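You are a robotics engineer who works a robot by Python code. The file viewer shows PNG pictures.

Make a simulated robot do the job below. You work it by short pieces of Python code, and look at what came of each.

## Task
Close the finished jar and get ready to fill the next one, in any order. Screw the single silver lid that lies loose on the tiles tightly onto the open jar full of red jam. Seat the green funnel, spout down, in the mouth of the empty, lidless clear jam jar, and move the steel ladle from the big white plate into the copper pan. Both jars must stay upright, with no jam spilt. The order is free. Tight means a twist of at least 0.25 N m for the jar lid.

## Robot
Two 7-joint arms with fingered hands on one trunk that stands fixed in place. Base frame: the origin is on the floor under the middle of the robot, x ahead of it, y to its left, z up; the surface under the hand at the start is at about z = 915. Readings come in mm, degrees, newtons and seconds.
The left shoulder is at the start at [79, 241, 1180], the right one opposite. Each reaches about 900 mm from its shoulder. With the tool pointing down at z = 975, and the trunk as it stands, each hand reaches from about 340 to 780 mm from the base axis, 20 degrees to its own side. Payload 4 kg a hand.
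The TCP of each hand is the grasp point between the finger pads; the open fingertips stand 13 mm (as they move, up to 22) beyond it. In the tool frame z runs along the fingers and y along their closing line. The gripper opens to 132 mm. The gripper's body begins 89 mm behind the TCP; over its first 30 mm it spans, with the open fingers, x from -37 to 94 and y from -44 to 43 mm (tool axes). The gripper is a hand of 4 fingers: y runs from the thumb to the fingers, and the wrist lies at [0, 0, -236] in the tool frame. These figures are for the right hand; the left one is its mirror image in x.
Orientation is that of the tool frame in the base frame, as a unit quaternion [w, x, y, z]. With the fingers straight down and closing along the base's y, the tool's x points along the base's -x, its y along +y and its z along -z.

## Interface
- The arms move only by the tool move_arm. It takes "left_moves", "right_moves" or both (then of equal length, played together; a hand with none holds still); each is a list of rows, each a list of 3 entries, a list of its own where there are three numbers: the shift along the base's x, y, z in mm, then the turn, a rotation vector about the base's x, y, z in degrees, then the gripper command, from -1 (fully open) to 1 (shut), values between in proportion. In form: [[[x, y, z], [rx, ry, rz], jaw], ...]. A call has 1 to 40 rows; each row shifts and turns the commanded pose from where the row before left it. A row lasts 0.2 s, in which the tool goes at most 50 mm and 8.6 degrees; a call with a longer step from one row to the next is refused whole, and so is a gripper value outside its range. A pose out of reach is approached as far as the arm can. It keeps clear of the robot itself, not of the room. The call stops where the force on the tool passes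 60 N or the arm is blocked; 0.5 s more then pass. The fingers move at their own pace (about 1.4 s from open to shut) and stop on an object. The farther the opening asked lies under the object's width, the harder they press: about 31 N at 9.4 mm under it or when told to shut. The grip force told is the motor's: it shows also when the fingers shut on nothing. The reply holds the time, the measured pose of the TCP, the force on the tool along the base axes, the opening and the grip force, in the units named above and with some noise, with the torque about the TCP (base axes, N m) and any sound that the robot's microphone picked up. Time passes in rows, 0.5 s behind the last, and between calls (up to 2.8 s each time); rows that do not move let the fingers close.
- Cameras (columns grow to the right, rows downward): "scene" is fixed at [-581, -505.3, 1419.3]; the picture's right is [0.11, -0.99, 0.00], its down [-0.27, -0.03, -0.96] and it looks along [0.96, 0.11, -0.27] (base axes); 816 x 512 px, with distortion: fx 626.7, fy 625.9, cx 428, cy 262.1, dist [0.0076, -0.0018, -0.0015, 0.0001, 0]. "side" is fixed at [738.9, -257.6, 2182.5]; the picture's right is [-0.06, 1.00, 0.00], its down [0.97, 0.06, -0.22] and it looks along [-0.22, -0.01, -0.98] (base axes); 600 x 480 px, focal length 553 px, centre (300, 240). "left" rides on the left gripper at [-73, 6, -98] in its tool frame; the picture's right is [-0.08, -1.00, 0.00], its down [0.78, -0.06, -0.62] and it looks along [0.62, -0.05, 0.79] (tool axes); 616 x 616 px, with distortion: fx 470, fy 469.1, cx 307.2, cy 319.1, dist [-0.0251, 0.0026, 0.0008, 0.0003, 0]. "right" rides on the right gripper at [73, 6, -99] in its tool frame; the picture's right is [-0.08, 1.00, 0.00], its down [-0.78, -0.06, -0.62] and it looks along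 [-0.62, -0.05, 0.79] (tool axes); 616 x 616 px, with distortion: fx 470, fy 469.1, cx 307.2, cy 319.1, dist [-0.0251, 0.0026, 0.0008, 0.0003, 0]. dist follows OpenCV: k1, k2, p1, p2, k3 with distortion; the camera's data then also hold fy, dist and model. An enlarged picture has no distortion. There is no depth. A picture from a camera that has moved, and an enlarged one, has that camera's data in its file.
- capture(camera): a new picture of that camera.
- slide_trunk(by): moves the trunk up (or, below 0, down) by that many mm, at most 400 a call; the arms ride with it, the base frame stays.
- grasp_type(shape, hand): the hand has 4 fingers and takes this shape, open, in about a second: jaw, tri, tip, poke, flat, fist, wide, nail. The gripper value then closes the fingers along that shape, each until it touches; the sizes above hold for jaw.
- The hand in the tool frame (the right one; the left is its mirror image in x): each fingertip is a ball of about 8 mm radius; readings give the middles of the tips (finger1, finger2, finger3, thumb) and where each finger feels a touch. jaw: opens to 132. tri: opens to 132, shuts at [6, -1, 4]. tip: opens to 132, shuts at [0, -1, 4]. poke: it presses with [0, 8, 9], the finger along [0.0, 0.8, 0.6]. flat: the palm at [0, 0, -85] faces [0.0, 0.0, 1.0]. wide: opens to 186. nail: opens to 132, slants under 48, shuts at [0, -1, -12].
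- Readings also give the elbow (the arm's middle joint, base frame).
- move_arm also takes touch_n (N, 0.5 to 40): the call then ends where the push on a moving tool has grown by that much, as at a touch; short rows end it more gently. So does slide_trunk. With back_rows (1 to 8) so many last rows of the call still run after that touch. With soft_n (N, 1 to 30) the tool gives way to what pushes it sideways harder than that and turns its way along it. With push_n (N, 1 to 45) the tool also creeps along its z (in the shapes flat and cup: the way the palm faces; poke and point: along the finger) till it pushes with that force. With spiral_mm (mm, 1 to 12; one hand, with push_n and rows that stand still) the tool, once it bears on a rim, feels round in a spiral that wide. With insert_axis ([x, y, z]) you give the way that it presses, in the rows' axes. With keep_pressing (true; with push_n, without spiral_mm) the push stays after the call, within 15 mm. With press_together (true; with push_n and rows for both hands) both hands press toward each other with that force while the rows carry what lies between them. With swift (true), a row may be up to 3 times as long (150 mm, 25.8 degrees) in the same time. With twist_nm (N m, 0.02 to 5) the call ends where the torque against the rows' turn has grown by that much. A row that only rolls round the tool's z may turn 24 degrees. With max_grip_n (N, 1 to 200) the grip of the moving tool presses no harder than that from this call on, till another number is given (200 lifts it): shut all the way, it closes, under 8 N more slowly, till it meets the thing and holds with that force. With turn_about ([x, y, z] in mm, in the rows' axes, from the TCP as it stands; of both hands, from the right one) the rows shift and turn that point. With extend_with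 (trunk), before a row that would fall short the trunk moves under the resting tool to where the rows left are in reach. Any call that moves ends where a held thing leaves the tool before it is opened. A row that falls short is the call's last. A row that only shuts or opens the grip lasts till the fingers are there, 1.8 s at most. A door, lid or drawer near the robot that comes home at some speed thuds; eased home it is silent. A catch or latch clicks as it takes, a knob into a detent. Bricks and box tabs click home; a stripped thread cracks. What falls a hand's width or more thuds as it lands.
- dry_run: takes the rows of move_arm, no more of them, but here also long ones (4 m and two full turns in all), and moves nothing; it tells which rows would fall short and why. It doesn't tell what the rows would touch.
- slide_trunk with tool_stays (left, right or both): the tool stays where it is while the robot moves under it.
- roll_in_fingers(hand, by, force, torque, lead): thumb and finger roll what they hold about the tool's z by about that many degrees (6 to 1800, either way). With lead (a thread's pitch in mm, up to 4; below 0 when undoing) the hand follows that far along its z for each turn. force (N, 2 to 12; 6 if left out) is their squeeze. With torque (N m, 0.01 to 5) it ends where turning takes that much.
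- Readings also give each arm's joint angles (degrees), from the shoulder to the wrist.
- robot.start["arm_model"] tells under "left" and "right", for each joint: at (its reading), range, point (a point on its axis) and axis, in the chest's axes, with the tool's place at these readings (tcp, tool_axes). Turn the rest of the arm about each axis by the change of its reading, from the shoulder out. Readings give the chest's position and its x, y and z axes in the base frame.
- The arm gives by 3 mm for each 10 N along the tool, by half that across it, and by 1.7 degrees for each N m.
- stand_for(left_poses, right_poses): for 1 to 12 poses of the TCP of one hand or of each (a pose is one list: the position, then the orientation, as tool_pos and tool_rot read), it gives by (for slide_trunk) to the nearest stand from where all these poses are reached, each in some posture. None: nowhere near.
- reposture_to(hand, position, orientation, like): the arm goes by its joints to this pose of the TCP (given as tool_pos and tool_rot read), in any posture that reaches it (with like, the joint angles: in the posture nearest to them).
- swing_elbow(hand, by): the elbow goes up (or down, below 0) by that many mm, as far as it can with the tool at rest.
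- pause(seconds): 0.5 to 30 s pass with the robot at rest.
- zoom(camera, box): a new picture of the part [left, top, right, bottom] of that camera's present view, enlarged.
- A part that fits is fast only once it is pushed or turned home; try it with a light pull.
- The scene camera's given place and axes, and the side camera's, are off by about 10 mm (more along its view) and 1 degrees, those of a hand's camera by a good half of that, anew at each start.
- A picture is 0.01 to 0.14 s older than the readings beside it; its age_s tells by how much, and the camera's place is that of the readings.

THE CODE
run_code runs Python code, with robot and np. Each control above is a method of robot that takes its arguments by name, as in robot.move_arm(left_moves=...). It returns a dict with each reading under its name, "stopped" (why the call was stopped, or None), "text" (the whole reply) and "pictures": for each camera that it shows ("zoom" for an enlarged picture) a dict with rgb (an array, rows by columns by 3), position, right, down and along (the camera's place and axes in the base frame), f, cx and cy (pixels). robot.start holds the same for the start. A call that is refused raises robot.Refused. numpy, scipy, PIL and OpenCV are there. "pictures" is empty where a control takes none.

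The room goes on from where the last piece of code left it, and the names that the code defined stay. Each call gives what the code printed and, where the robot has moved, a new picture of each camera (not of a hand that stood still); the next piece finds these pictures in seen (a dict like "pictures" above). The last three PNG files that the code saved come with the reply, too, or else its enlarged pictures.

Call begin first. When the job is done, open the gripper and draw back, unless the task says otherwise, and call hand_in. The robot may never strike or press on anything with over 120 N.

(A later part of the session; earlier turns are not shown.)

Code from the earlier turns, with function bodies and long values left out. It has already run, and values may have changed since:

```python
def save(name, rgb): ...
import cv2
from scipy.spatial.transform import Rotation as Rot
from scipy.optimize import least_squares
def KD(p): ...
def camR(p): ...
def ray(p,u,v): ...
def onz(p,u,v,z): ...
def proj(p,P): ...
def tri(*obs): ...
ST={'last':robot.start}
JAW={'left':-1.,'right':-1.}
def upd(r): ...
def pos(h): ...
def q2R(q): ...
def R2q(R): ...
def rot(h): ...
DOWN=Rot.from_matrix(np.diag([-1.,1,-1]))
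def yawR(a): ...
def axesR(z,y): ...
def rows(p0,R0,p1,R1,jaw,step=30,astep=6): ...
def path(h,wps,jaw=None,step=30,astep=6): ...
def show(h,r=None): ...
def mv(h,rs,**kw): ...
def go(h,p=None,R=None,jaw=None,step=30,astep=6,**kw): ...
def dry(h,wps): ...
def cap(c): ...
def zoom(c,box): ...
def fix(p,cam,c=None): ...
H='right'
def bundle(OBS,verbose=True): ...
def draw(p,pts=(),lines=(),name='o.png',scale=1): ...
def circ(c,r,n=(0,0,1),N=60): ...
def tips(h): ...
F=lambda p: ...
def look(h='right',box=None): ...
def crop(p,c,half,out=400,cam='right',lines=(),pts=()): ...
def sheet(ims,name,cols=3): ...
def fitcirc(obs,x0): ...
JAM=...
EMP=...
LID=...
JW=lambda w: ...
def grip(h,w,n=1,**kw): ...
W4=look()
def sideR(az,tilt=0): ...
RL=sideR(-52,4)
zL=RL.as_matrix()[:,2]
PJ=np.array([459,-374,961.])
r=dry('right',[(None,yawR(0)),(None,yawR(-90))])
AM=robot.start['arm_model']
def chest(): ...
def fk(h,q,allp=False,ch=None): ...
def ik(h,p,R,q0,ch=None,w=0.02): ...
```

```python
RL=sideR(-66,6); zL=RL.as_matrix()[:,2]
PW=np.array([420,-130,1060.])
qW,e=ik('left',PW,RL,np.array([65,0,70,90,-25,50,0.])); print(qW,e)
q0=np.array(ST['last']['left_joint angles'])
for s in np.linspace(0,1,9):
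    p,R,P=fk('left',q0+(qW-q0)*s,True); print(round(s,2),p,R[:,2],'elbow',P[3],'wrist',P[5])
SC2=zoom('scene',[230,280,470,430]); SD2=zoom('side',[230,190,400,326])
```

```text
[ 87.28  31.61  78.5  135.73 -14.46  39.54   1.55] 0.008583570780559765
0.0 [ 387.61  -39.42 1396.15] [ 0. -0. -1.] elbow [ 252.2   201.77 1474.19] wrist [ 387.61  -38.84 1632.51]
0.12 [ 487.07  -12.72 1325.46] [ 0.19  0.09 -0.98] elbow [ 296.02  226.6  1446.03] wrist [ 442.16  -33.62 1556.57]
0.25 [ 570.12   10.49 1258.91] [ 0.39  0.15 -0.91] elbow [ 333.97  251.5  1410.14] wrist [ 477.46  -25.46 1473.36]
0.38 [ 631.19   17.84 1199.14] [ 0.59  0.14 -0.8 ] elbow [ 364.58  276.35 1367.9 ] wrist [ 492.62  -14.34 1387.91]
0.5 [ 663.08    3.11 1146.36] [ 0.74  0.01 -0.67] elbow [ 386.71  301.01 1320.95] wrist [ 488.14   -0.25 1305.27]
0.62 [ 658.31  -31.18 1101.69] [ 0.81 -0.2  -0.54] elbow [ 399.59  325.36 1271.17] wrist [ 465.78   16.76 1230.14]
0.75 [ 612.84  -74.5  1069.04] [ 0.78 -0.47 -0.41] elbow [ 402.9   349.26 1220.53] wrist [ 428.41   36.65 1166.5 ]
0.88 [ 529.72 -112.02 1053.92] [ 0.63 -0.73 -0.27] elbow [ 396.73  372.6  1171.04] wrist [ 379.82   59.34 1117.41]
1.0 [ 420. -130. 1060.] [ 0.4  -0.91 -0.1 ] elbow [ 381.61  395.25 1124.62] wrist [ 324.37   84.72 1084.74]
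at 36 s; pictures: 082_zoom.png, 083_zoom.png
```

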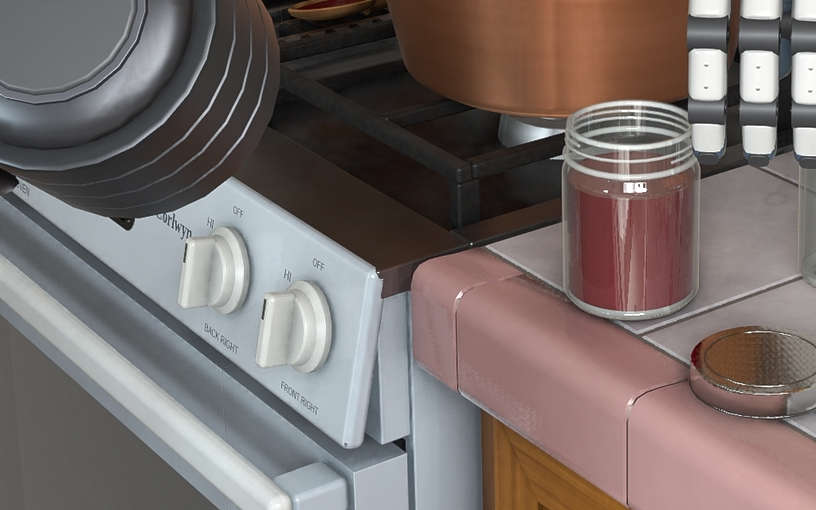

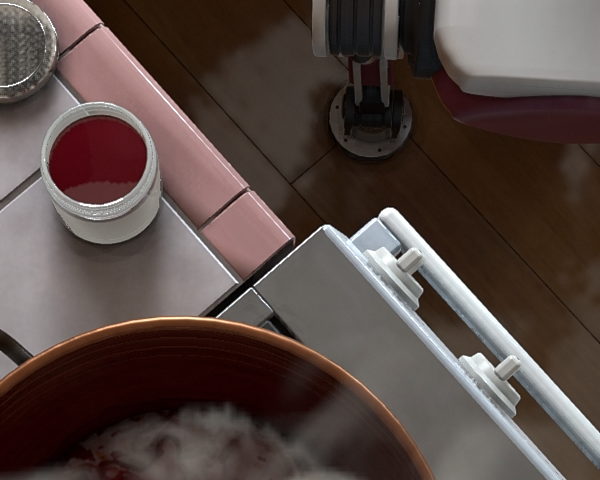

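```python
wpsL=[((500,60,1300),sideR(0,70)),((600,100,1200),sideR(0,40)),((590,20,1130),sideR(-25,20)),((500,-90,1080),sideR(-50,10)),((420,-160,1060),RL)]
r=dry('left',wpsL)
q=np.array(ST['last']['left_joint angles'])
for p,R in wpsL:
    q,e=ik('left',np.array(p),R,q); print(q,round(e,1),fk('left',q,True)[2][[3,5]].ravel())
print(tri((fix(SC2,'scene'),378,272),(fix(SD2,'side'),326,227)), tri((fix(SC2,'scene'),458,298),(fix(SD2,'side'),247,188)))
```

```text
every row is in reach
left fingertips at the last pose, as now bent (base frame): [[489.0, -137.0, 1083.0], [488.0, -135.0, 1060.0], [488.0, -132.0, 1037.0], [351.0, -195.0, 1060.0]]
[153.27  20.03  73.51  88.34 124.42  89.24 -27.05] 0.0 [ 267.2   330.88 1453.04  419.25   59.97 1522.15]
[143.99  30.29  65.88 114.92  76.79  68.13  -2.37] 0.0 [ 296.83  389.89 1400.14  418.99   99.97 1351.99]
[123.59  35.12  67.22 129.67  26.34  59.02  10.09] 0.0 [ 347.86  415.25 1304.58  388.71  113.84 1210.9 ]
[105.38  30.32  69.14 133.58  -6.31  51.56  13.99] 0.0 [ 386.98  389.49 1217.21  350.37   88.29 1121.09]
[ 96.89  23.25  70.12 132.51 -19.52  44.93  14.84] 0.0 [ 405.21  349.98 1171.89  324.38   54.73 1084.74]
(array([ 473.04, -229.32,  917.45]), [1.0, 1.0]) (array([ 449.48, -281.22,  915.84]), [0.8, 0.8])
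at 36 s; pictures: scene, side
```

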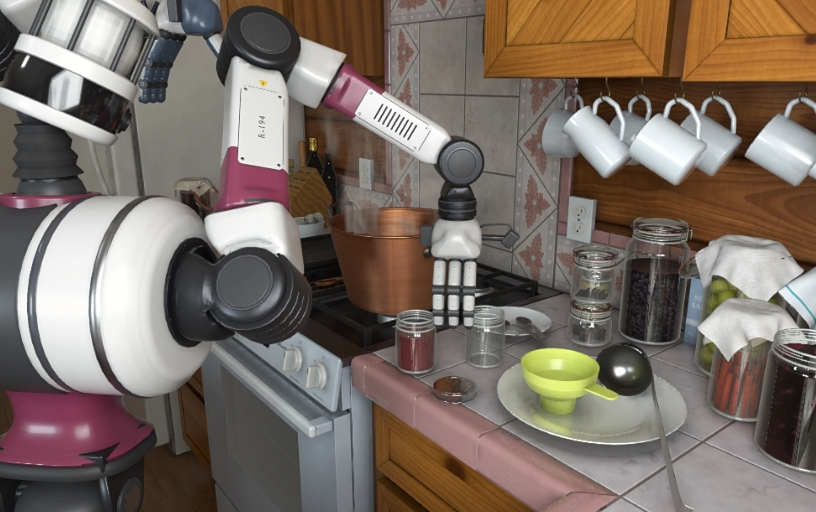

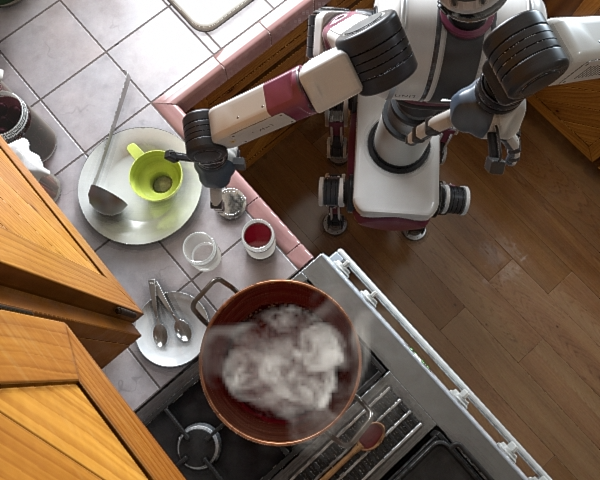

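```python
r=mv('left',path('left',wpsL,step=30,astep=5))
print(r['text'])
```

```text
left t 42.7 pos [ 418.  -160.  1059.3] x [-0.04  0.09 -0.99] z [ 0.41 -0.91 -0.1 ] F [0.2, -1.0, 0.1] T [-0.05, 0.01, 0.03] w 132.2 gf 0.1 
   q [106.9, 18.6, 60.7, 132.7, -25.2, 50.0, 28.8] elbow [407.9, 324.8, 1227.5] stopped None
t: 42.7
left_tool_pos: [418.0, -160.0, 1059.3]
left_tool_rot: [0.562, 0.404, 0.623, -0.364]
left_contact_force: [0.2, -1.0, 0.1]
left_torque: [-0.05, 0.01, 0.03]
left_grip_width: 132.2
left_finger_force: 0.1
left_shape: jaw
left_fingertips: [[-23.5, 73.5, 4.7], [-0.9, 73.6, 4.5], [22.7, 74.4, 5.4], [0.2, -77.0, 4.5]]
left_joint angles: [106.9, 18.6, 60.7, 132.7, -25.2, 50.0, 28.8]
left_elbow: [407.9, 324.8, 1227.5]
right_tool_pos: [366.7, -451.7, 1068.8]
right_tool_rot: [0.0, -0.707, 0.708, -0.004]
right_contact_force: [-0.1, 0.7, -0.3]
right_torque: [-0.02, -0.02, -0.01]
right_grip_width: 87.1
right_finger_force: 0.0
right_shape: jaw
right_fingertips: [[23.5, 54.0, 4.3], [-0.6, 54.5, 4.7], [-23.7, 53.8, 5.5], [0.5, -54.7, 3.4]]
right_joint angles: [152.4, -14.4, -57.9, 121.4, -136.6, 58.1, -76.9]
right_elbow: [279.6, -182.1, 1449.2]
left joints allow a turn about the tool's z of: [120.0, -280.0]
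trunk travel left (down, up): [-193.0, 158.0]
chest position: [58.5, -0.4, 1181.4]
chest axes: [[0.9939, 0.0, -0.1104], [0.0, 1.0, 0.0001], [0.1104, -0.0001, 0.9939]]
at 43 s; pictures: scene, left, side
```

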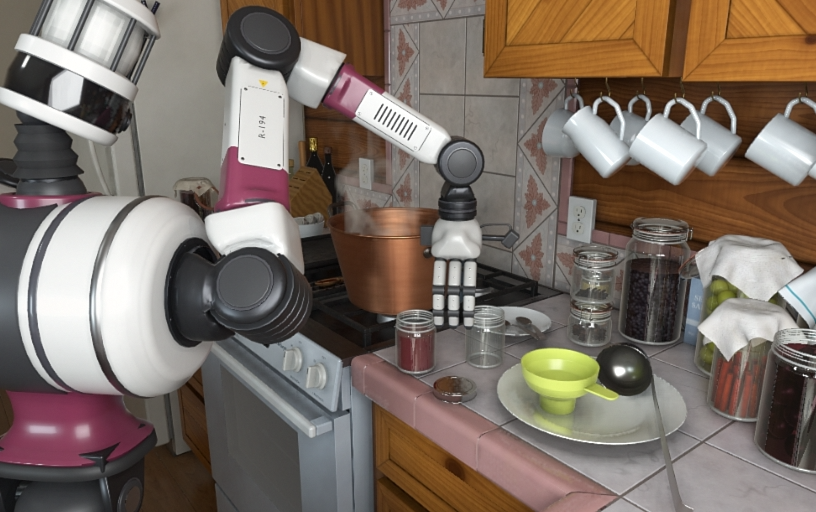

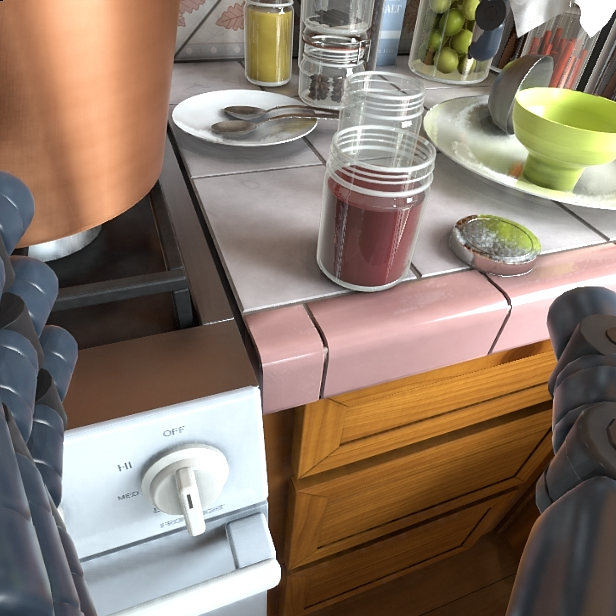

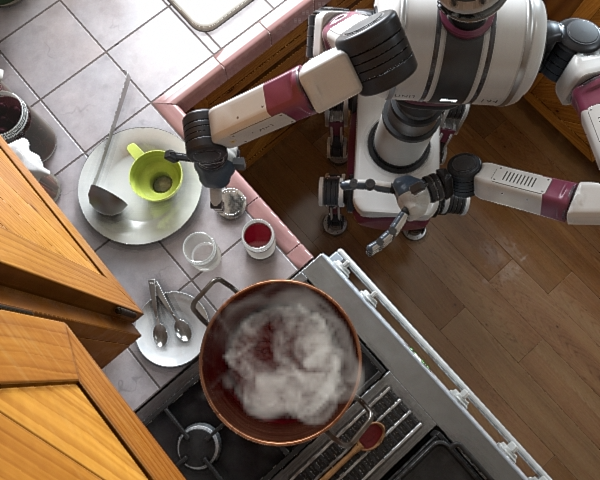

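```python
L1=look('left')
r=go('right',(366.8,-451.8,990),yawR(90),jaw=JW(96),step=20)
r=go('right',(366.8,-451.8,955),yawR(90),step=10,touch_n=5)
W5=look()
L2=cap('left')
print(ST['last']['right_fingertips'])
LIDb=fitcirc([(W4,H,[(255,145),(372,145),(313,87),(314,203)])],[367,-452,931,29]) if 0 else None
sheet([crop(p,LID[:3],60,lines=[circ(LID[:3],LID[3],N=40),circ(LID[:3],36.5,N=40)],out=600) for p in (W4,W5)],'a.png',2)
```

```text
right t 44.4 pos [ 368.  -452.2  990.2] x [-0. -1. -0.] z [-0.01  0.   -1.  ] F [0.0, 0.4, 0.5] T [0.01, 0.02, 0.02] w 93.9 gf 0.0 
   q [146.5, -8.2, -51.4, 124.4, -128.6, 46.6, -82.2] elbow [312.3, -212.8, 1431.2] stopped None
right t 46.3 pos [ 365.2 -451.4  954.7] x [-0. -1. -0.] z [-0.01  0.   -1.  ] F [-0.2, 0.2, 0.2] T [0.0, 0.0, -0.02] w 93.9 gf 0.1 
   q [144.0, -5.0, -47.9, 125.6, -124.3, 41.0, -85.5] elbow [325.6, -231.1, 1422.5] stopped None
[[23.2, 56.2, 4.7], [0.7, 56.0, 4.7], [-23.1, 56.3, 5.1], [-0.7, -57.2, 2.5]]
at 47 s; pictures: scene, right, side, a.png
```

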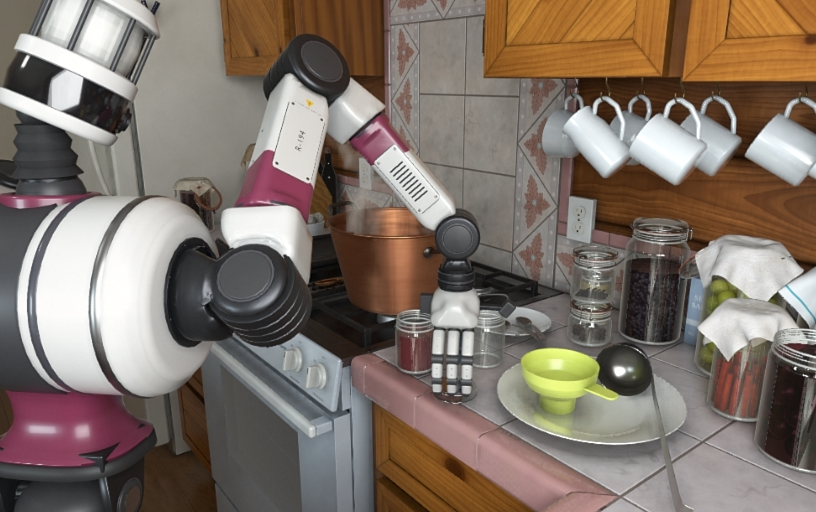

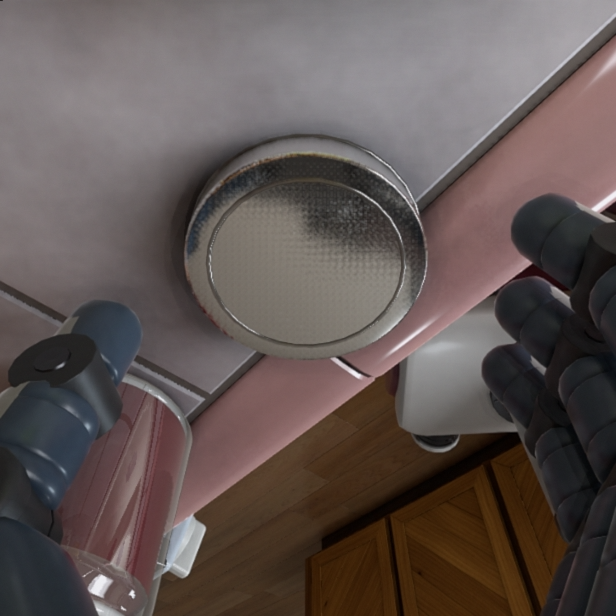

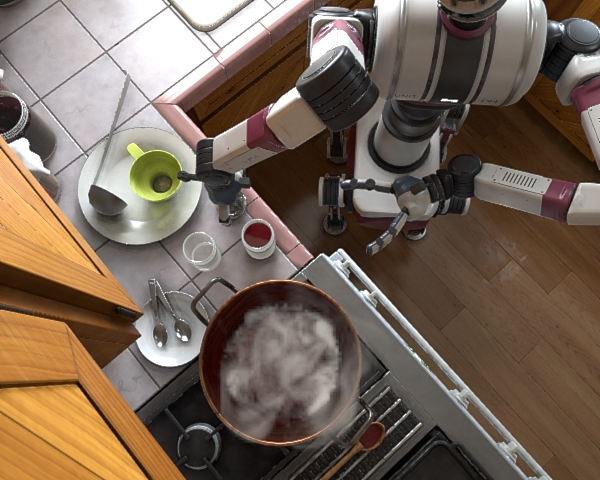

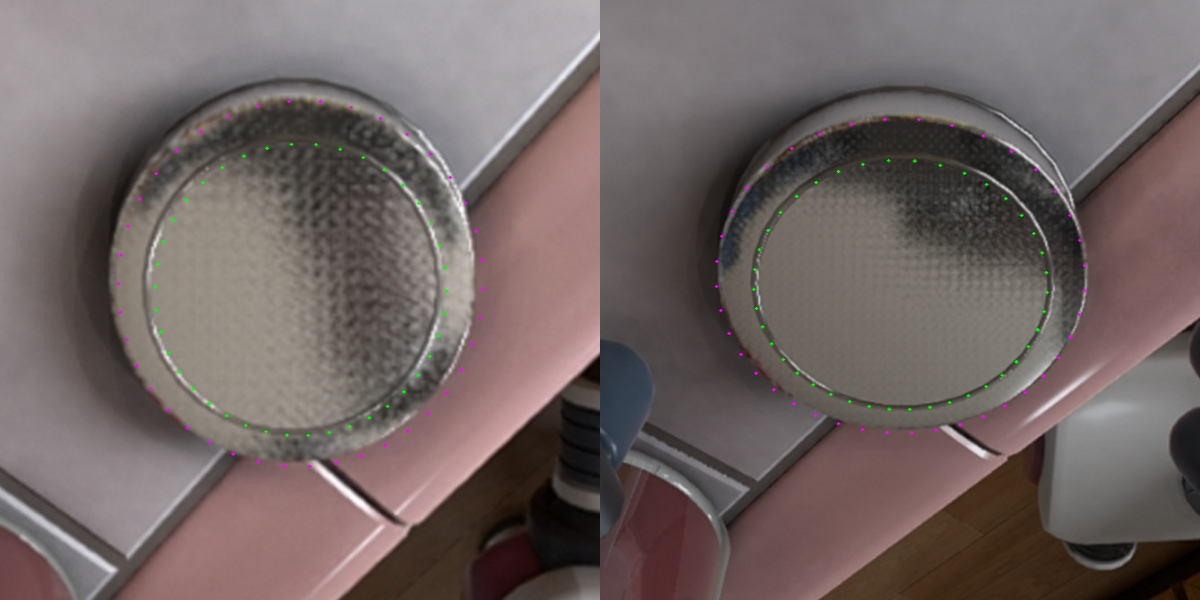

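```python
r=go('right',(367,-451.8,938),yawR(90),step=6,touch_n=4)
r=mv('right',[[[0,0,-2],[0,0,0],JAW['right']]]*7,touch_n=2.5)
print(r['text'])
L3=zoom('left',[400,130,600,330])
```

```text
right t 48.0 pos [ 366.5 -451.2  936.8] x [-0.   -1.    0.01] z [ 0.01 -0.01 -1.  ] F [1.0, -0.6, 0.4] T [-0.01, 0.0, -0.03] w 93.9 gf 0.1 
   q [142.9, -3.1, -45.8, 125.9, -121.4, 37.4, -87.6] elbow [331.5, -245.5, 1411.1] stopped None
right t 49.7 pos [ 367.1 -452.5  930.4] x [-0.   -1.    0.01] z [ 0.01 -0.01 -1.  ] F [0.6, -0.1, 0.2] T [-0.02, 0.0, 0.05] w 94.0 gf 0.1 
   q [142.2, -2.0, -45.0, 125.7, -120.4, 36.2, -88.5] elbow [334.2, -250.2, 1410.3] stopped stopped in row 6 (right hand): the force on the tool changed by as much as was asked; the commanded pose now lies on the row's line, as far along as the tool got
t: 49.7
left_tool_pos: [418.4, -159.1, 1058.6]
left_tool_rot: [0.562, 0.403, 0.623, -0.365]
left_contact_force: [0.1, -0.4, 0.1]
left_torque: [0.01, -0.01, 0.01]
left_grip_width: 132.2
left_finger_force: 0.0
left_shape: jaw
left_fingertips: [[-23.5, 73.5, 4.7], [-0.9, 73.6, 4.5], [22.7, 74.4, 5.4], [0.2, -77.0, 4.5]]
left_joint angles: [106.8, 18.7, 60.7, 132.6, -25.3, 49.8, 28.9]
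left_elbow: [406.8, 326.2, 1226.1]
right_tool_pos: [367.1, -452.5, 930.4]
right_tool_rot: [0.0, 0.707, -0.707, 0.004]
right_contact_force: [0.6, -0.1, 0.2]
right_torque: [-0.02, 0.0, 0.05]
right_grip_width: 94.0
right_finger_force: 0.1
right_shape: jaw
right_fingertips: [[23.2, 56.2, 4.7], [0.7, 56.0, 4.7], [-23.1, 56.3, 5.1], [-0.7, -57.2, 2.5]]
right_joint angles: [142.2, -2.0, -45.0, 125.7, -120.4, 36.2, -88.5]
right_elbow: [334.2, -250.2, 1410.3]
right joints allow a turn about the tool's z of: [220.0, -120.0]
trunk travel left (down, up): [-193.0, 158.0]
chest position: [58.5, -0.3, 1181.4]
chest axes: [[0.9939, 0.0, -0.1104], [0.0, 1.0, -0.0001], [0.1104, 0.0001, 0.9939]]
stopped in row 6 (right hand): the force on the tool changed by as much as was asked; the commanded pose now lies on the row's line, as far along as the tool got
at 50 s; pictures: scene, right, side, 098_zoom.png
```

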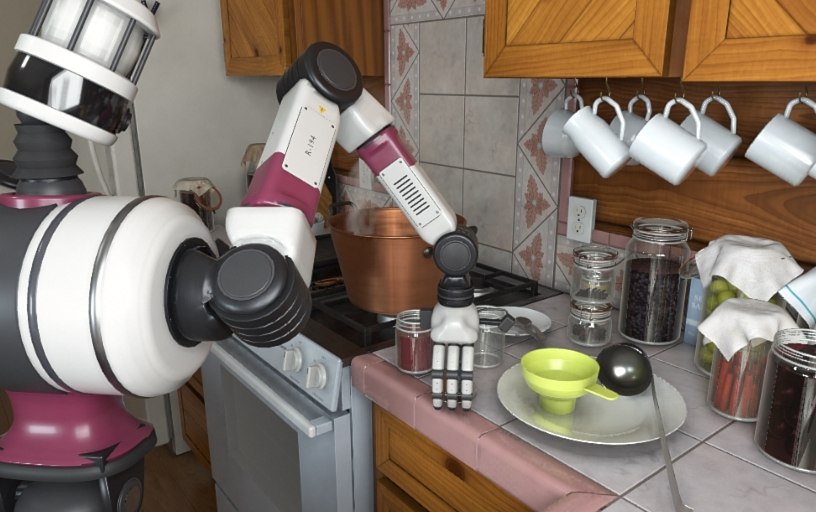

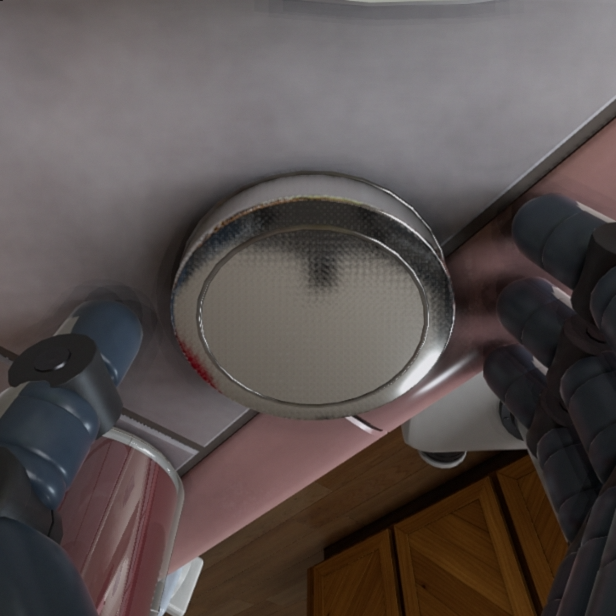

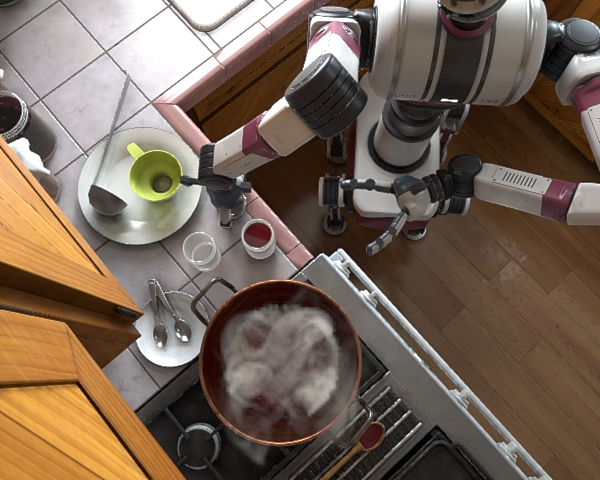

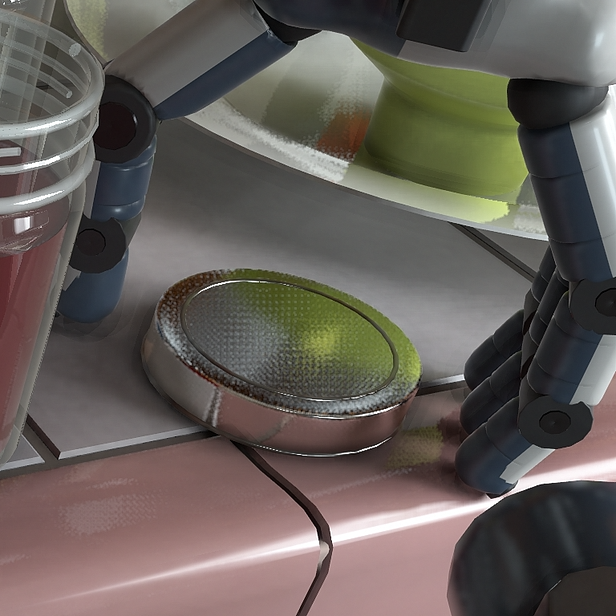

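```python
r=grip('right',80,1,max_grip_n=20)
r=grip('right',55,3)
print(r['text'])
L3=zoom('left',[400,130,600,330])
```

```text
right t 51.3 pos [ 367.3 -452.4  930.6] x [-0. -1.  0.] z [ 0. -0. -1.] F [0.1, 0.5, 0.4] T [-0.01, 0.08, -0.01] w 78.4 gf 0.0 
   q [142.2, -2.1, -45.0, 125.7, -120.4, 36.2, -88.4] elbow [335.3, -249.4, 1412.8] stopped None
    {'right_touch': [None, None, [-27.0, 50.5, 13.5], None]}
   tips [[22.2, 47.8, 4.4], [-0.1, 47.2, 5.4], [-23.0, 47.8, 5.3], [0.1, -49.4, 4.3]]
right t 52.6 pos [ 367.3 -452.5  929.7] x [-0.   -1.    0.01] z [ 0.01 -0.01 -1.  ] F [-0.6, 0.0, -0.5] T [-0.02, 0.03, -0.03] w 62.6 gf 20.2 
   q [142.1, -2.0, -45.1, 125.5, -120.5, 36.3, -88.3] elbow [332.6, -252.7, 1411.1] stopped None
    {'right_touch': [[20.3, 31.5, 4.4], [-1.0, 37.9, 5.2], [-18.8, 33.1, 4.8], [1.1, -35.5, 2.9]]}
   tips [[22.7, 37.6, 5.6], [0.1, 42.9, 4.9], [-23.5, 36.4, 5.1], [-0.8, -40.4, 2.7]]
t: 52.6
left_tool_pos: [418.5, -159.1, 1058.6]
left_tool_rot: [0.562, 0.403, 0.624, -0.364]
left_contact_force: [0.2, 1.1, 0.5]
left_mean force: [-0.11, -0.11, -0.03]
left_torque: [0.0, 0.0, 0.0]
left_grip_width: 132.2
left_finger_force: 0.0
left_shape: jaw
left_fingertips: [[-23.5, 73.5, 4.7], [-0.9, 73.6, 4.5], [22.7, 74.4, 5.4], [0.2, -77.0, 4.5]]
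left_joint angles: [106.8, 18.7, 60.7, 132.6, -25.3, 49.8, 28.9]
left_elbow: [406.8, 326.2, 1226.1]
right_tool_pos: [367.3, -452.5, 929.7]
right_tool_rot: [0.0, 0.707, -0.707, 0.004]
right_contact_force: [-0.6, 0.0, -0.5]
right_mean force: [-0.03, -0.03, 0.65]
right_torque: [-0.02, 0.03, -0.03]
right_grip_width: 62.6
right_finger_force: 20.2
right_shape: jaw
right_fingertips: [[22.7, 37.6, 5.6], [0.1, 42.9, 4.9], [-23.5, 36.4, 5.1], [-0.8, -40.4, 2.7]]
right_touch: [[20.3, 31.5, 4.4], [-1.0, 37.9, 5.2], [-18.8, 33.1, 4.8], [1.1, -35.5, 2.9]]
right_joint angles: [142.1, -2.0, -45.1, 125.5, -120.5, 36.3, -88.3]
right_elbow: [332.6, -252.7, 1411.1]
right joints allow a turn about the tool's z of: [220.0, -120.0]
trunk travel left (down, up): [-193.0, 158.0]
chest position: [58.6, -0.4, 1181.4]
chest axes: [[0.9939, 0.0, -0.1105], [0.0, 1.0, 0.0], [0.1105, 0.0, 0.9939]]
at 53 s; pictures: scene, right, side, 102_zoom.png
```

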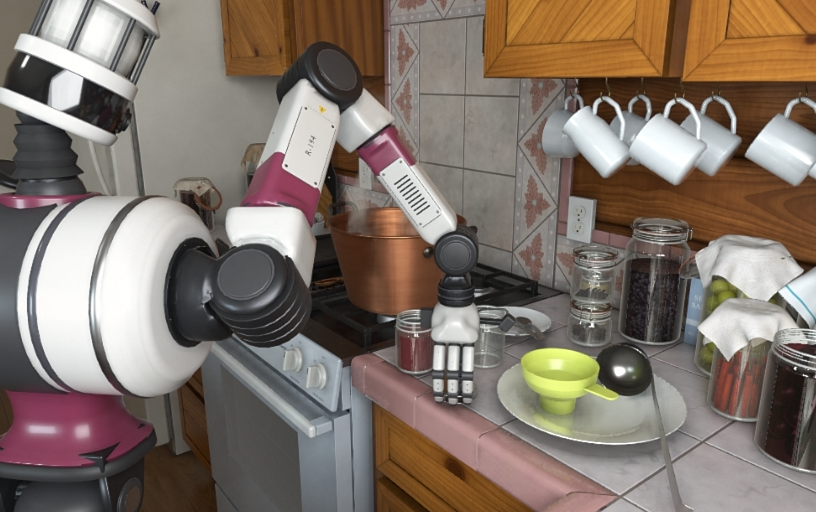

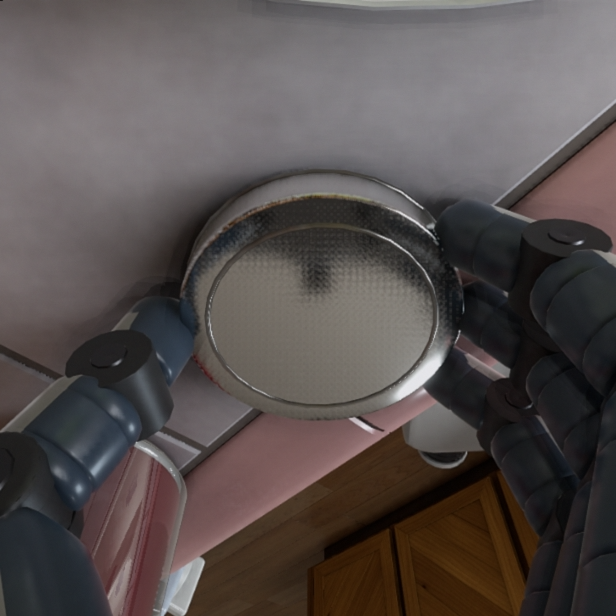

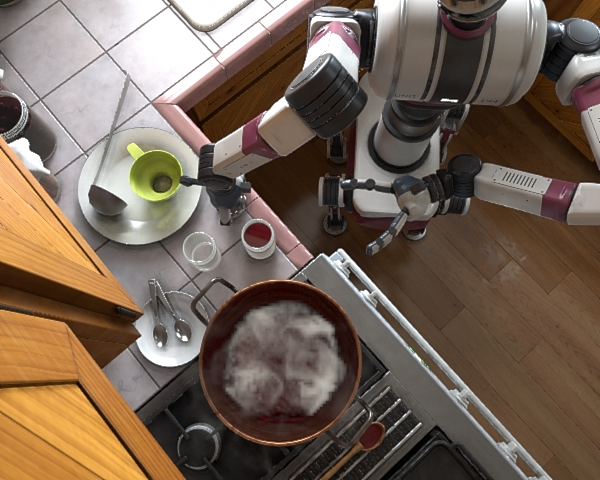

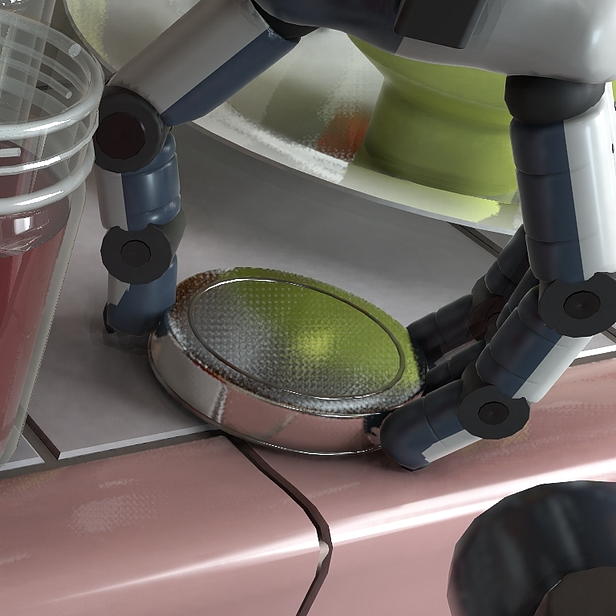

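```python
G0=look()
r=mv('right',[[[0,0,6],[0,0,0],JAW['right']]]*4+[[[0,0,20],[0,0,0],JAW['right']]]*6)
G1=look()
print(ST['last']['right_fingertips'],ST['last'].get('right_mean force'))
def ringfit(p,cam,c0,r0,n0=(0,0,1),free='xy',width=2.0,dark=True,N=120):
    # fit a circle to a dark (or bright) thin line; returns centre
    q=fix(p,cam); g=cv2.GaussianBlur(cv2.cvtColor(np.ascontiguousarray(p['rgb']).astype(np.uint8),cv2.COLOR_RGB2GRAY).astype(np.float32),(0,0),0.8)
    return q,g
def intool(p,P): 
    t,R=p['tool']; return R.inv().apply(np.array(P)-t)
c0=fitcirc([(G0,H,[(206,315),(438,315),(322,224),(322,405)])],[367,-452,931,29]); print(c0,intool(G0,c0[:3]))
lt=intool(G0,c0[:3])
ims=[]
for p in (G0,G1):
    c=p['tool'][0]+p['tool'][1].apply(lt)
    ims.append(crop(p,c,55,600,lines=[circ(c,c0[3],N=40)]))
sheet(ims,'a.png',2)
```

```text
right t 55.7 pos [ 370.5 -454.7 1073.7] x [-0.   -1.    0.01] z [ 0.01 -0.01 -1.  ] F [0.0, -1.0, -1.2] T [-0.02, -0.03, 0.01] w 62.8 gf 19.8 
   q [152.1, -14.8, -58.8, 120.5, -136.7, 59.5, -76.8] elbow [284.2, -177.8, 1452.5] stopped None
    {'right_touch': [[20.1, 32.1, 5.1], [-0.2, 38.4, 5.1], [-18.8, 32.7, 5.0], [0.8, -35.2, 3.0]]}
[[22.7, 37.6, 5.6], [0.1, 42.9, 4.9], [-23.5, 36.4, 5.1], [-0.8, -40.4, 2.7]] [0.29, 0.17, -0.14]
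rms 0.0
[ 363.58 -527.64 1023.14    1.35] [ 75.66   3.3  -93.03]
at 56 s; pictures: scene, right, side, a.png
```

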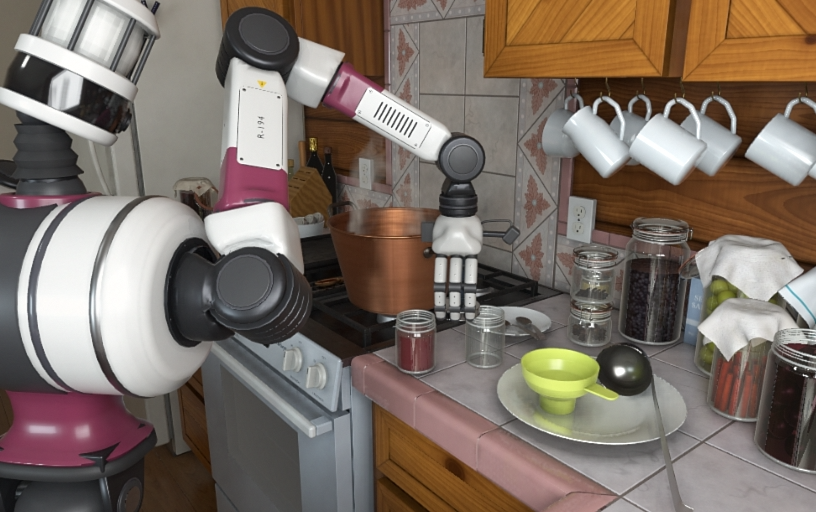

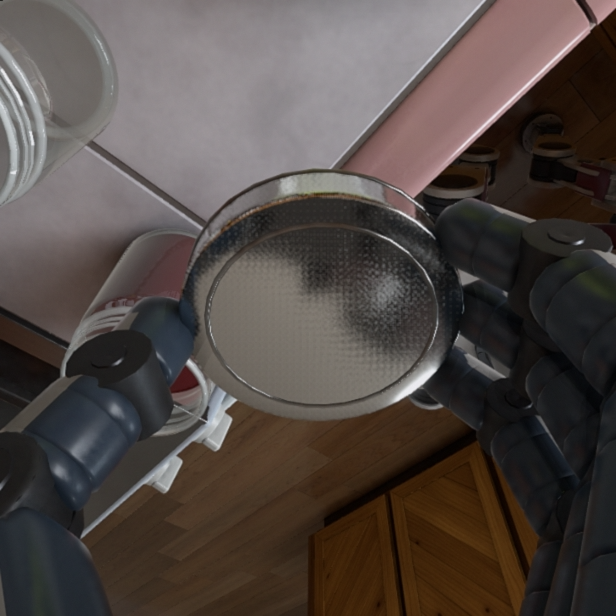

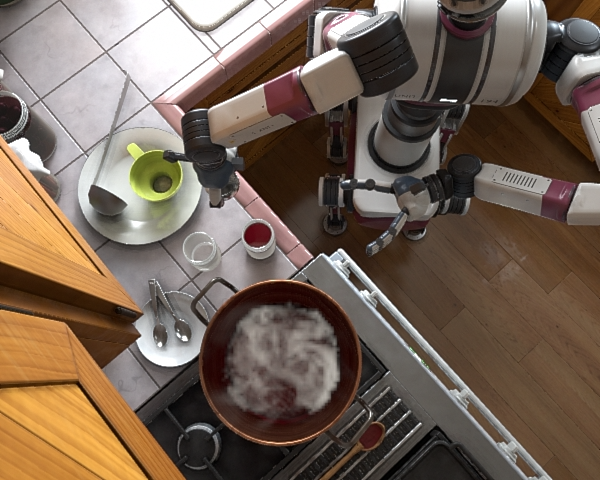

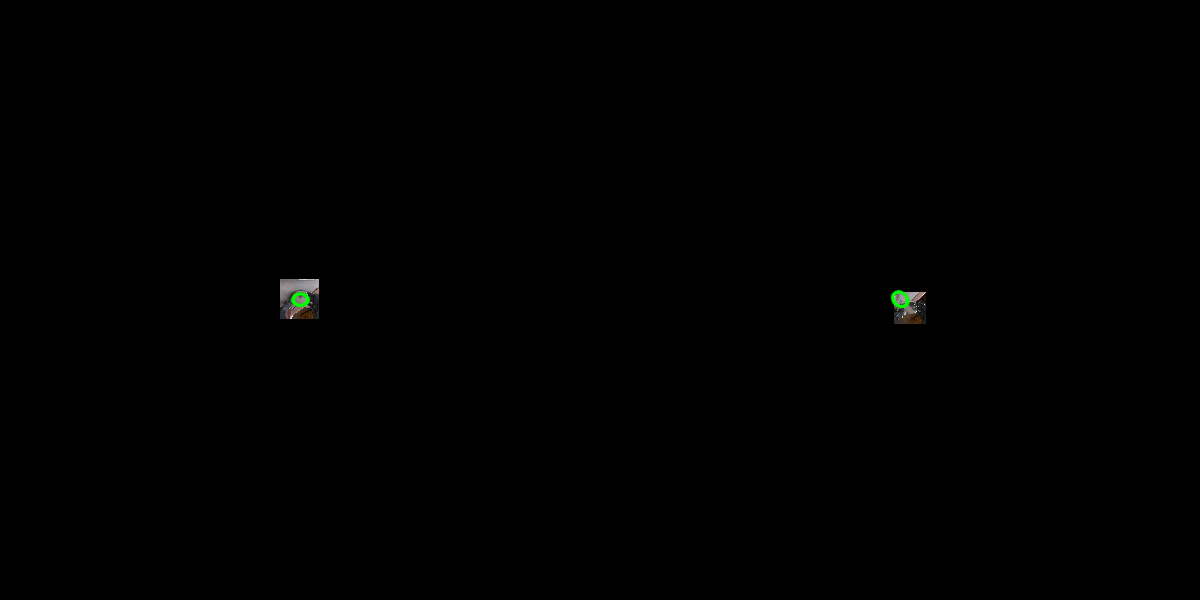

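```python
PJ=np.array([459,-374,961.])
r=dry('left',[(PJ-130*zL+[0,0,15],RL),(PJ-90*zL,RL),(PJ,RL)])
r=mv('left',path('left',[(PJ-130*zL+[0,0,15],RL)],jaw=JW(115),step=20))
r=go('left',PJ-90*zL,RL,step=10,touch_n=5)
L4=look('left')
draw(fix(L4,'left'),tips('left'),[circ(JAM[:3],34),circ([459,-374,917],36),circ(EMP[:3],34)],'a.png',1.5)
```

```text
every row is in reach
left fingertips at the last pose, as now bent (base frame): [[530.0, -351.0, 984.0], [529.0, -349.0, 961.0], [528.0, -347.0, 938.0], [392.0, -409.0, 961.0]]
left t 57.8 pos [ 407.1 -256.3  990.9] x [-0.04  0.09 -0.99] z [ 0.41 -0.91 -0.1 ] F [-0.2, 0.3, 0.4] T [0.01, 0.0, -0.05] w 112.9 gf 0.1 
   q [95.6, 0.5, 60.5, 116.0, -26.5, 54.5, 27.7] elbow [419.2, 217.8, 1159.7] stopped None
    {'right_touch': [[19.6, 32.1, 4.6], [-1.2, 37.2, 5.6], [-18.7, 32.8, 5.7], [1.1, -34.3, 3.3]]}
left t 59.9 pos [ 424.2 -291.3  969.4] x [-0.04  0.1  -0.99] z [ 0.41 -0.91 -0.11] F [0.5, 0.7, 0.2] T [0.01, 0.03, -0.01] w 113.0 gf 0.0 
   q [92.9, -4.2, 60.6, 106.7, -27.2, 50.7, 29.3] elbow [414.9, 189.7, 1143.0] stopped None
    {'right_touch': [[19.2, 31.4, 5.3], [-0.9, 37.9, 4.9], [-19.0, 34.0, 5.4], [1.4, -35.3, 2.6]]}
at 60 s; pictures: scene, left, side, a.png
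```

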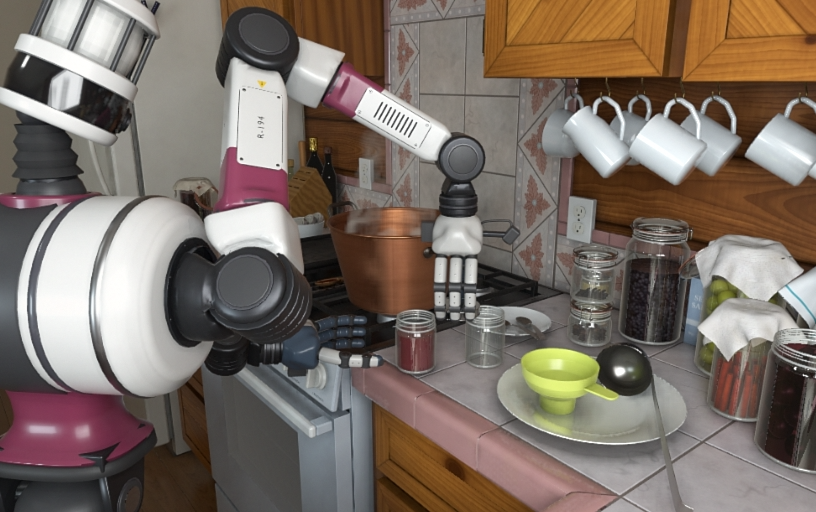

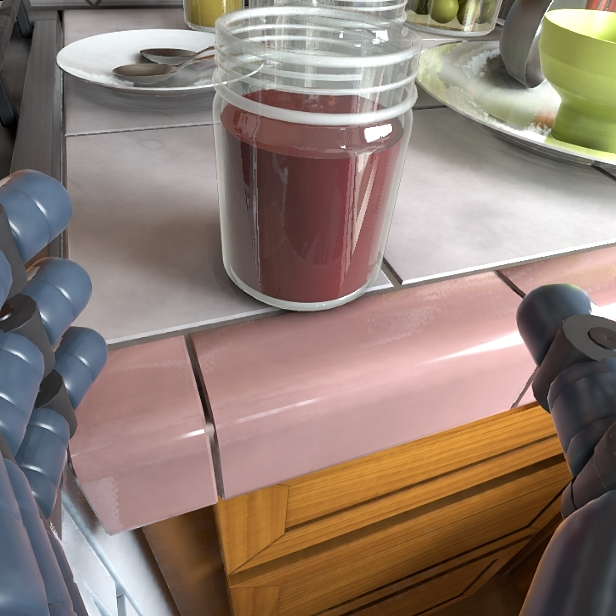

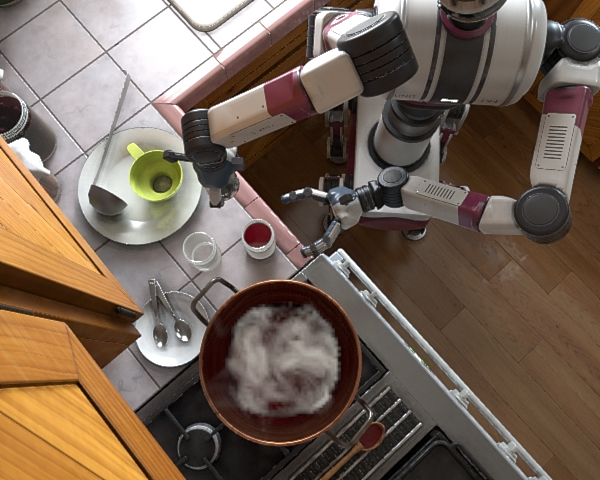

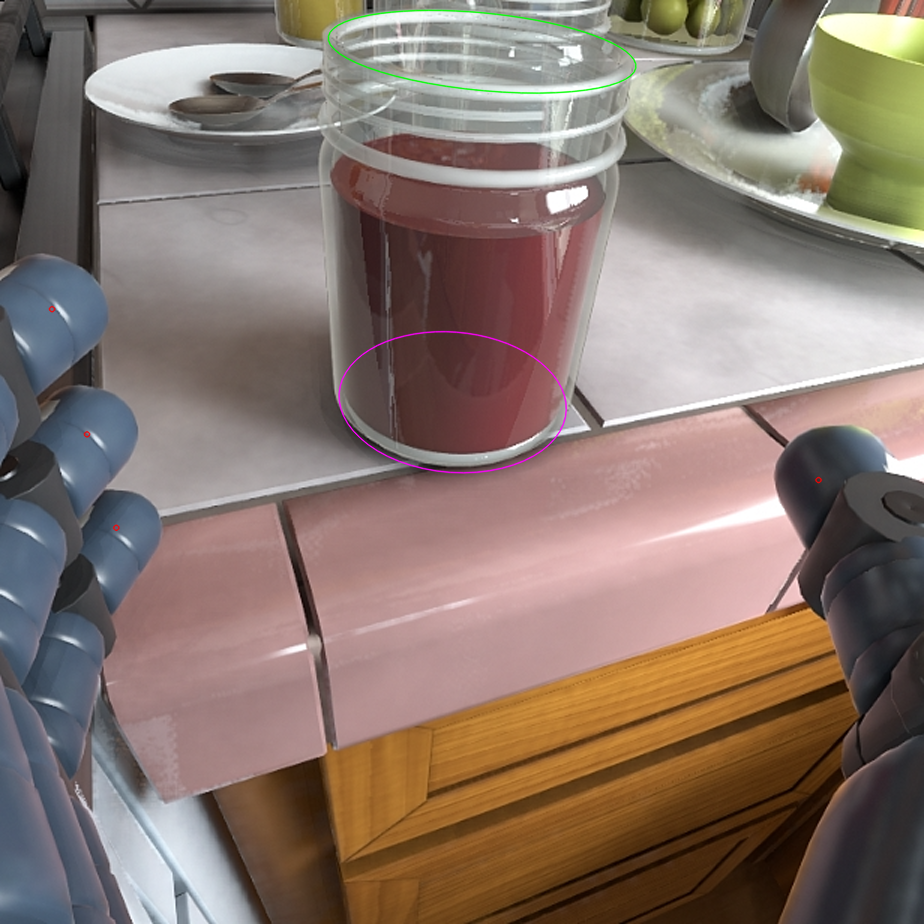

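```python
PJ=np.array([459.3,-373.7,958.5])
r=go('left',PJ-1.5*zL,RL,step=10,touch_n=3)
L5=look('left')
print(pos('left'),rot('left').inv().apply(PJ-pos('left')))
draw(fix(L5,'left'),tips('left'),[circ(JAM[:3],34),circ([459,-374,917],36)],'a.png',1.5)
z=zoom('scene',[300,260,520,400])
```

```text
left t 65.0 pos [ 457.1 -372.9  957.5] x [-0.04  0.09 -0.99] z [ 0.4  -0.91 -0.1 ] F [-0.3, 0.2, 0.2] T [0.0, -0.03, 0.02] w 113.0 gf 0.0 
   q [76.0, -10.3, 75.5, 85.0, -26.4, 33.6, 12.3] elbow [389.0, 148.5, 1058.4] stopped None
    {'right_touch': [[20.0, 31.4, 3.7], [-1.1, 37.8, 4.7], [-19.2, 33.2, 5.0], [0.3, -35.6, 3.0]]}
[ 457.3 -373.   957.4] [-1.24  1.55  1.32]
at 66 s; pictures: scene, left, side, a.png
```

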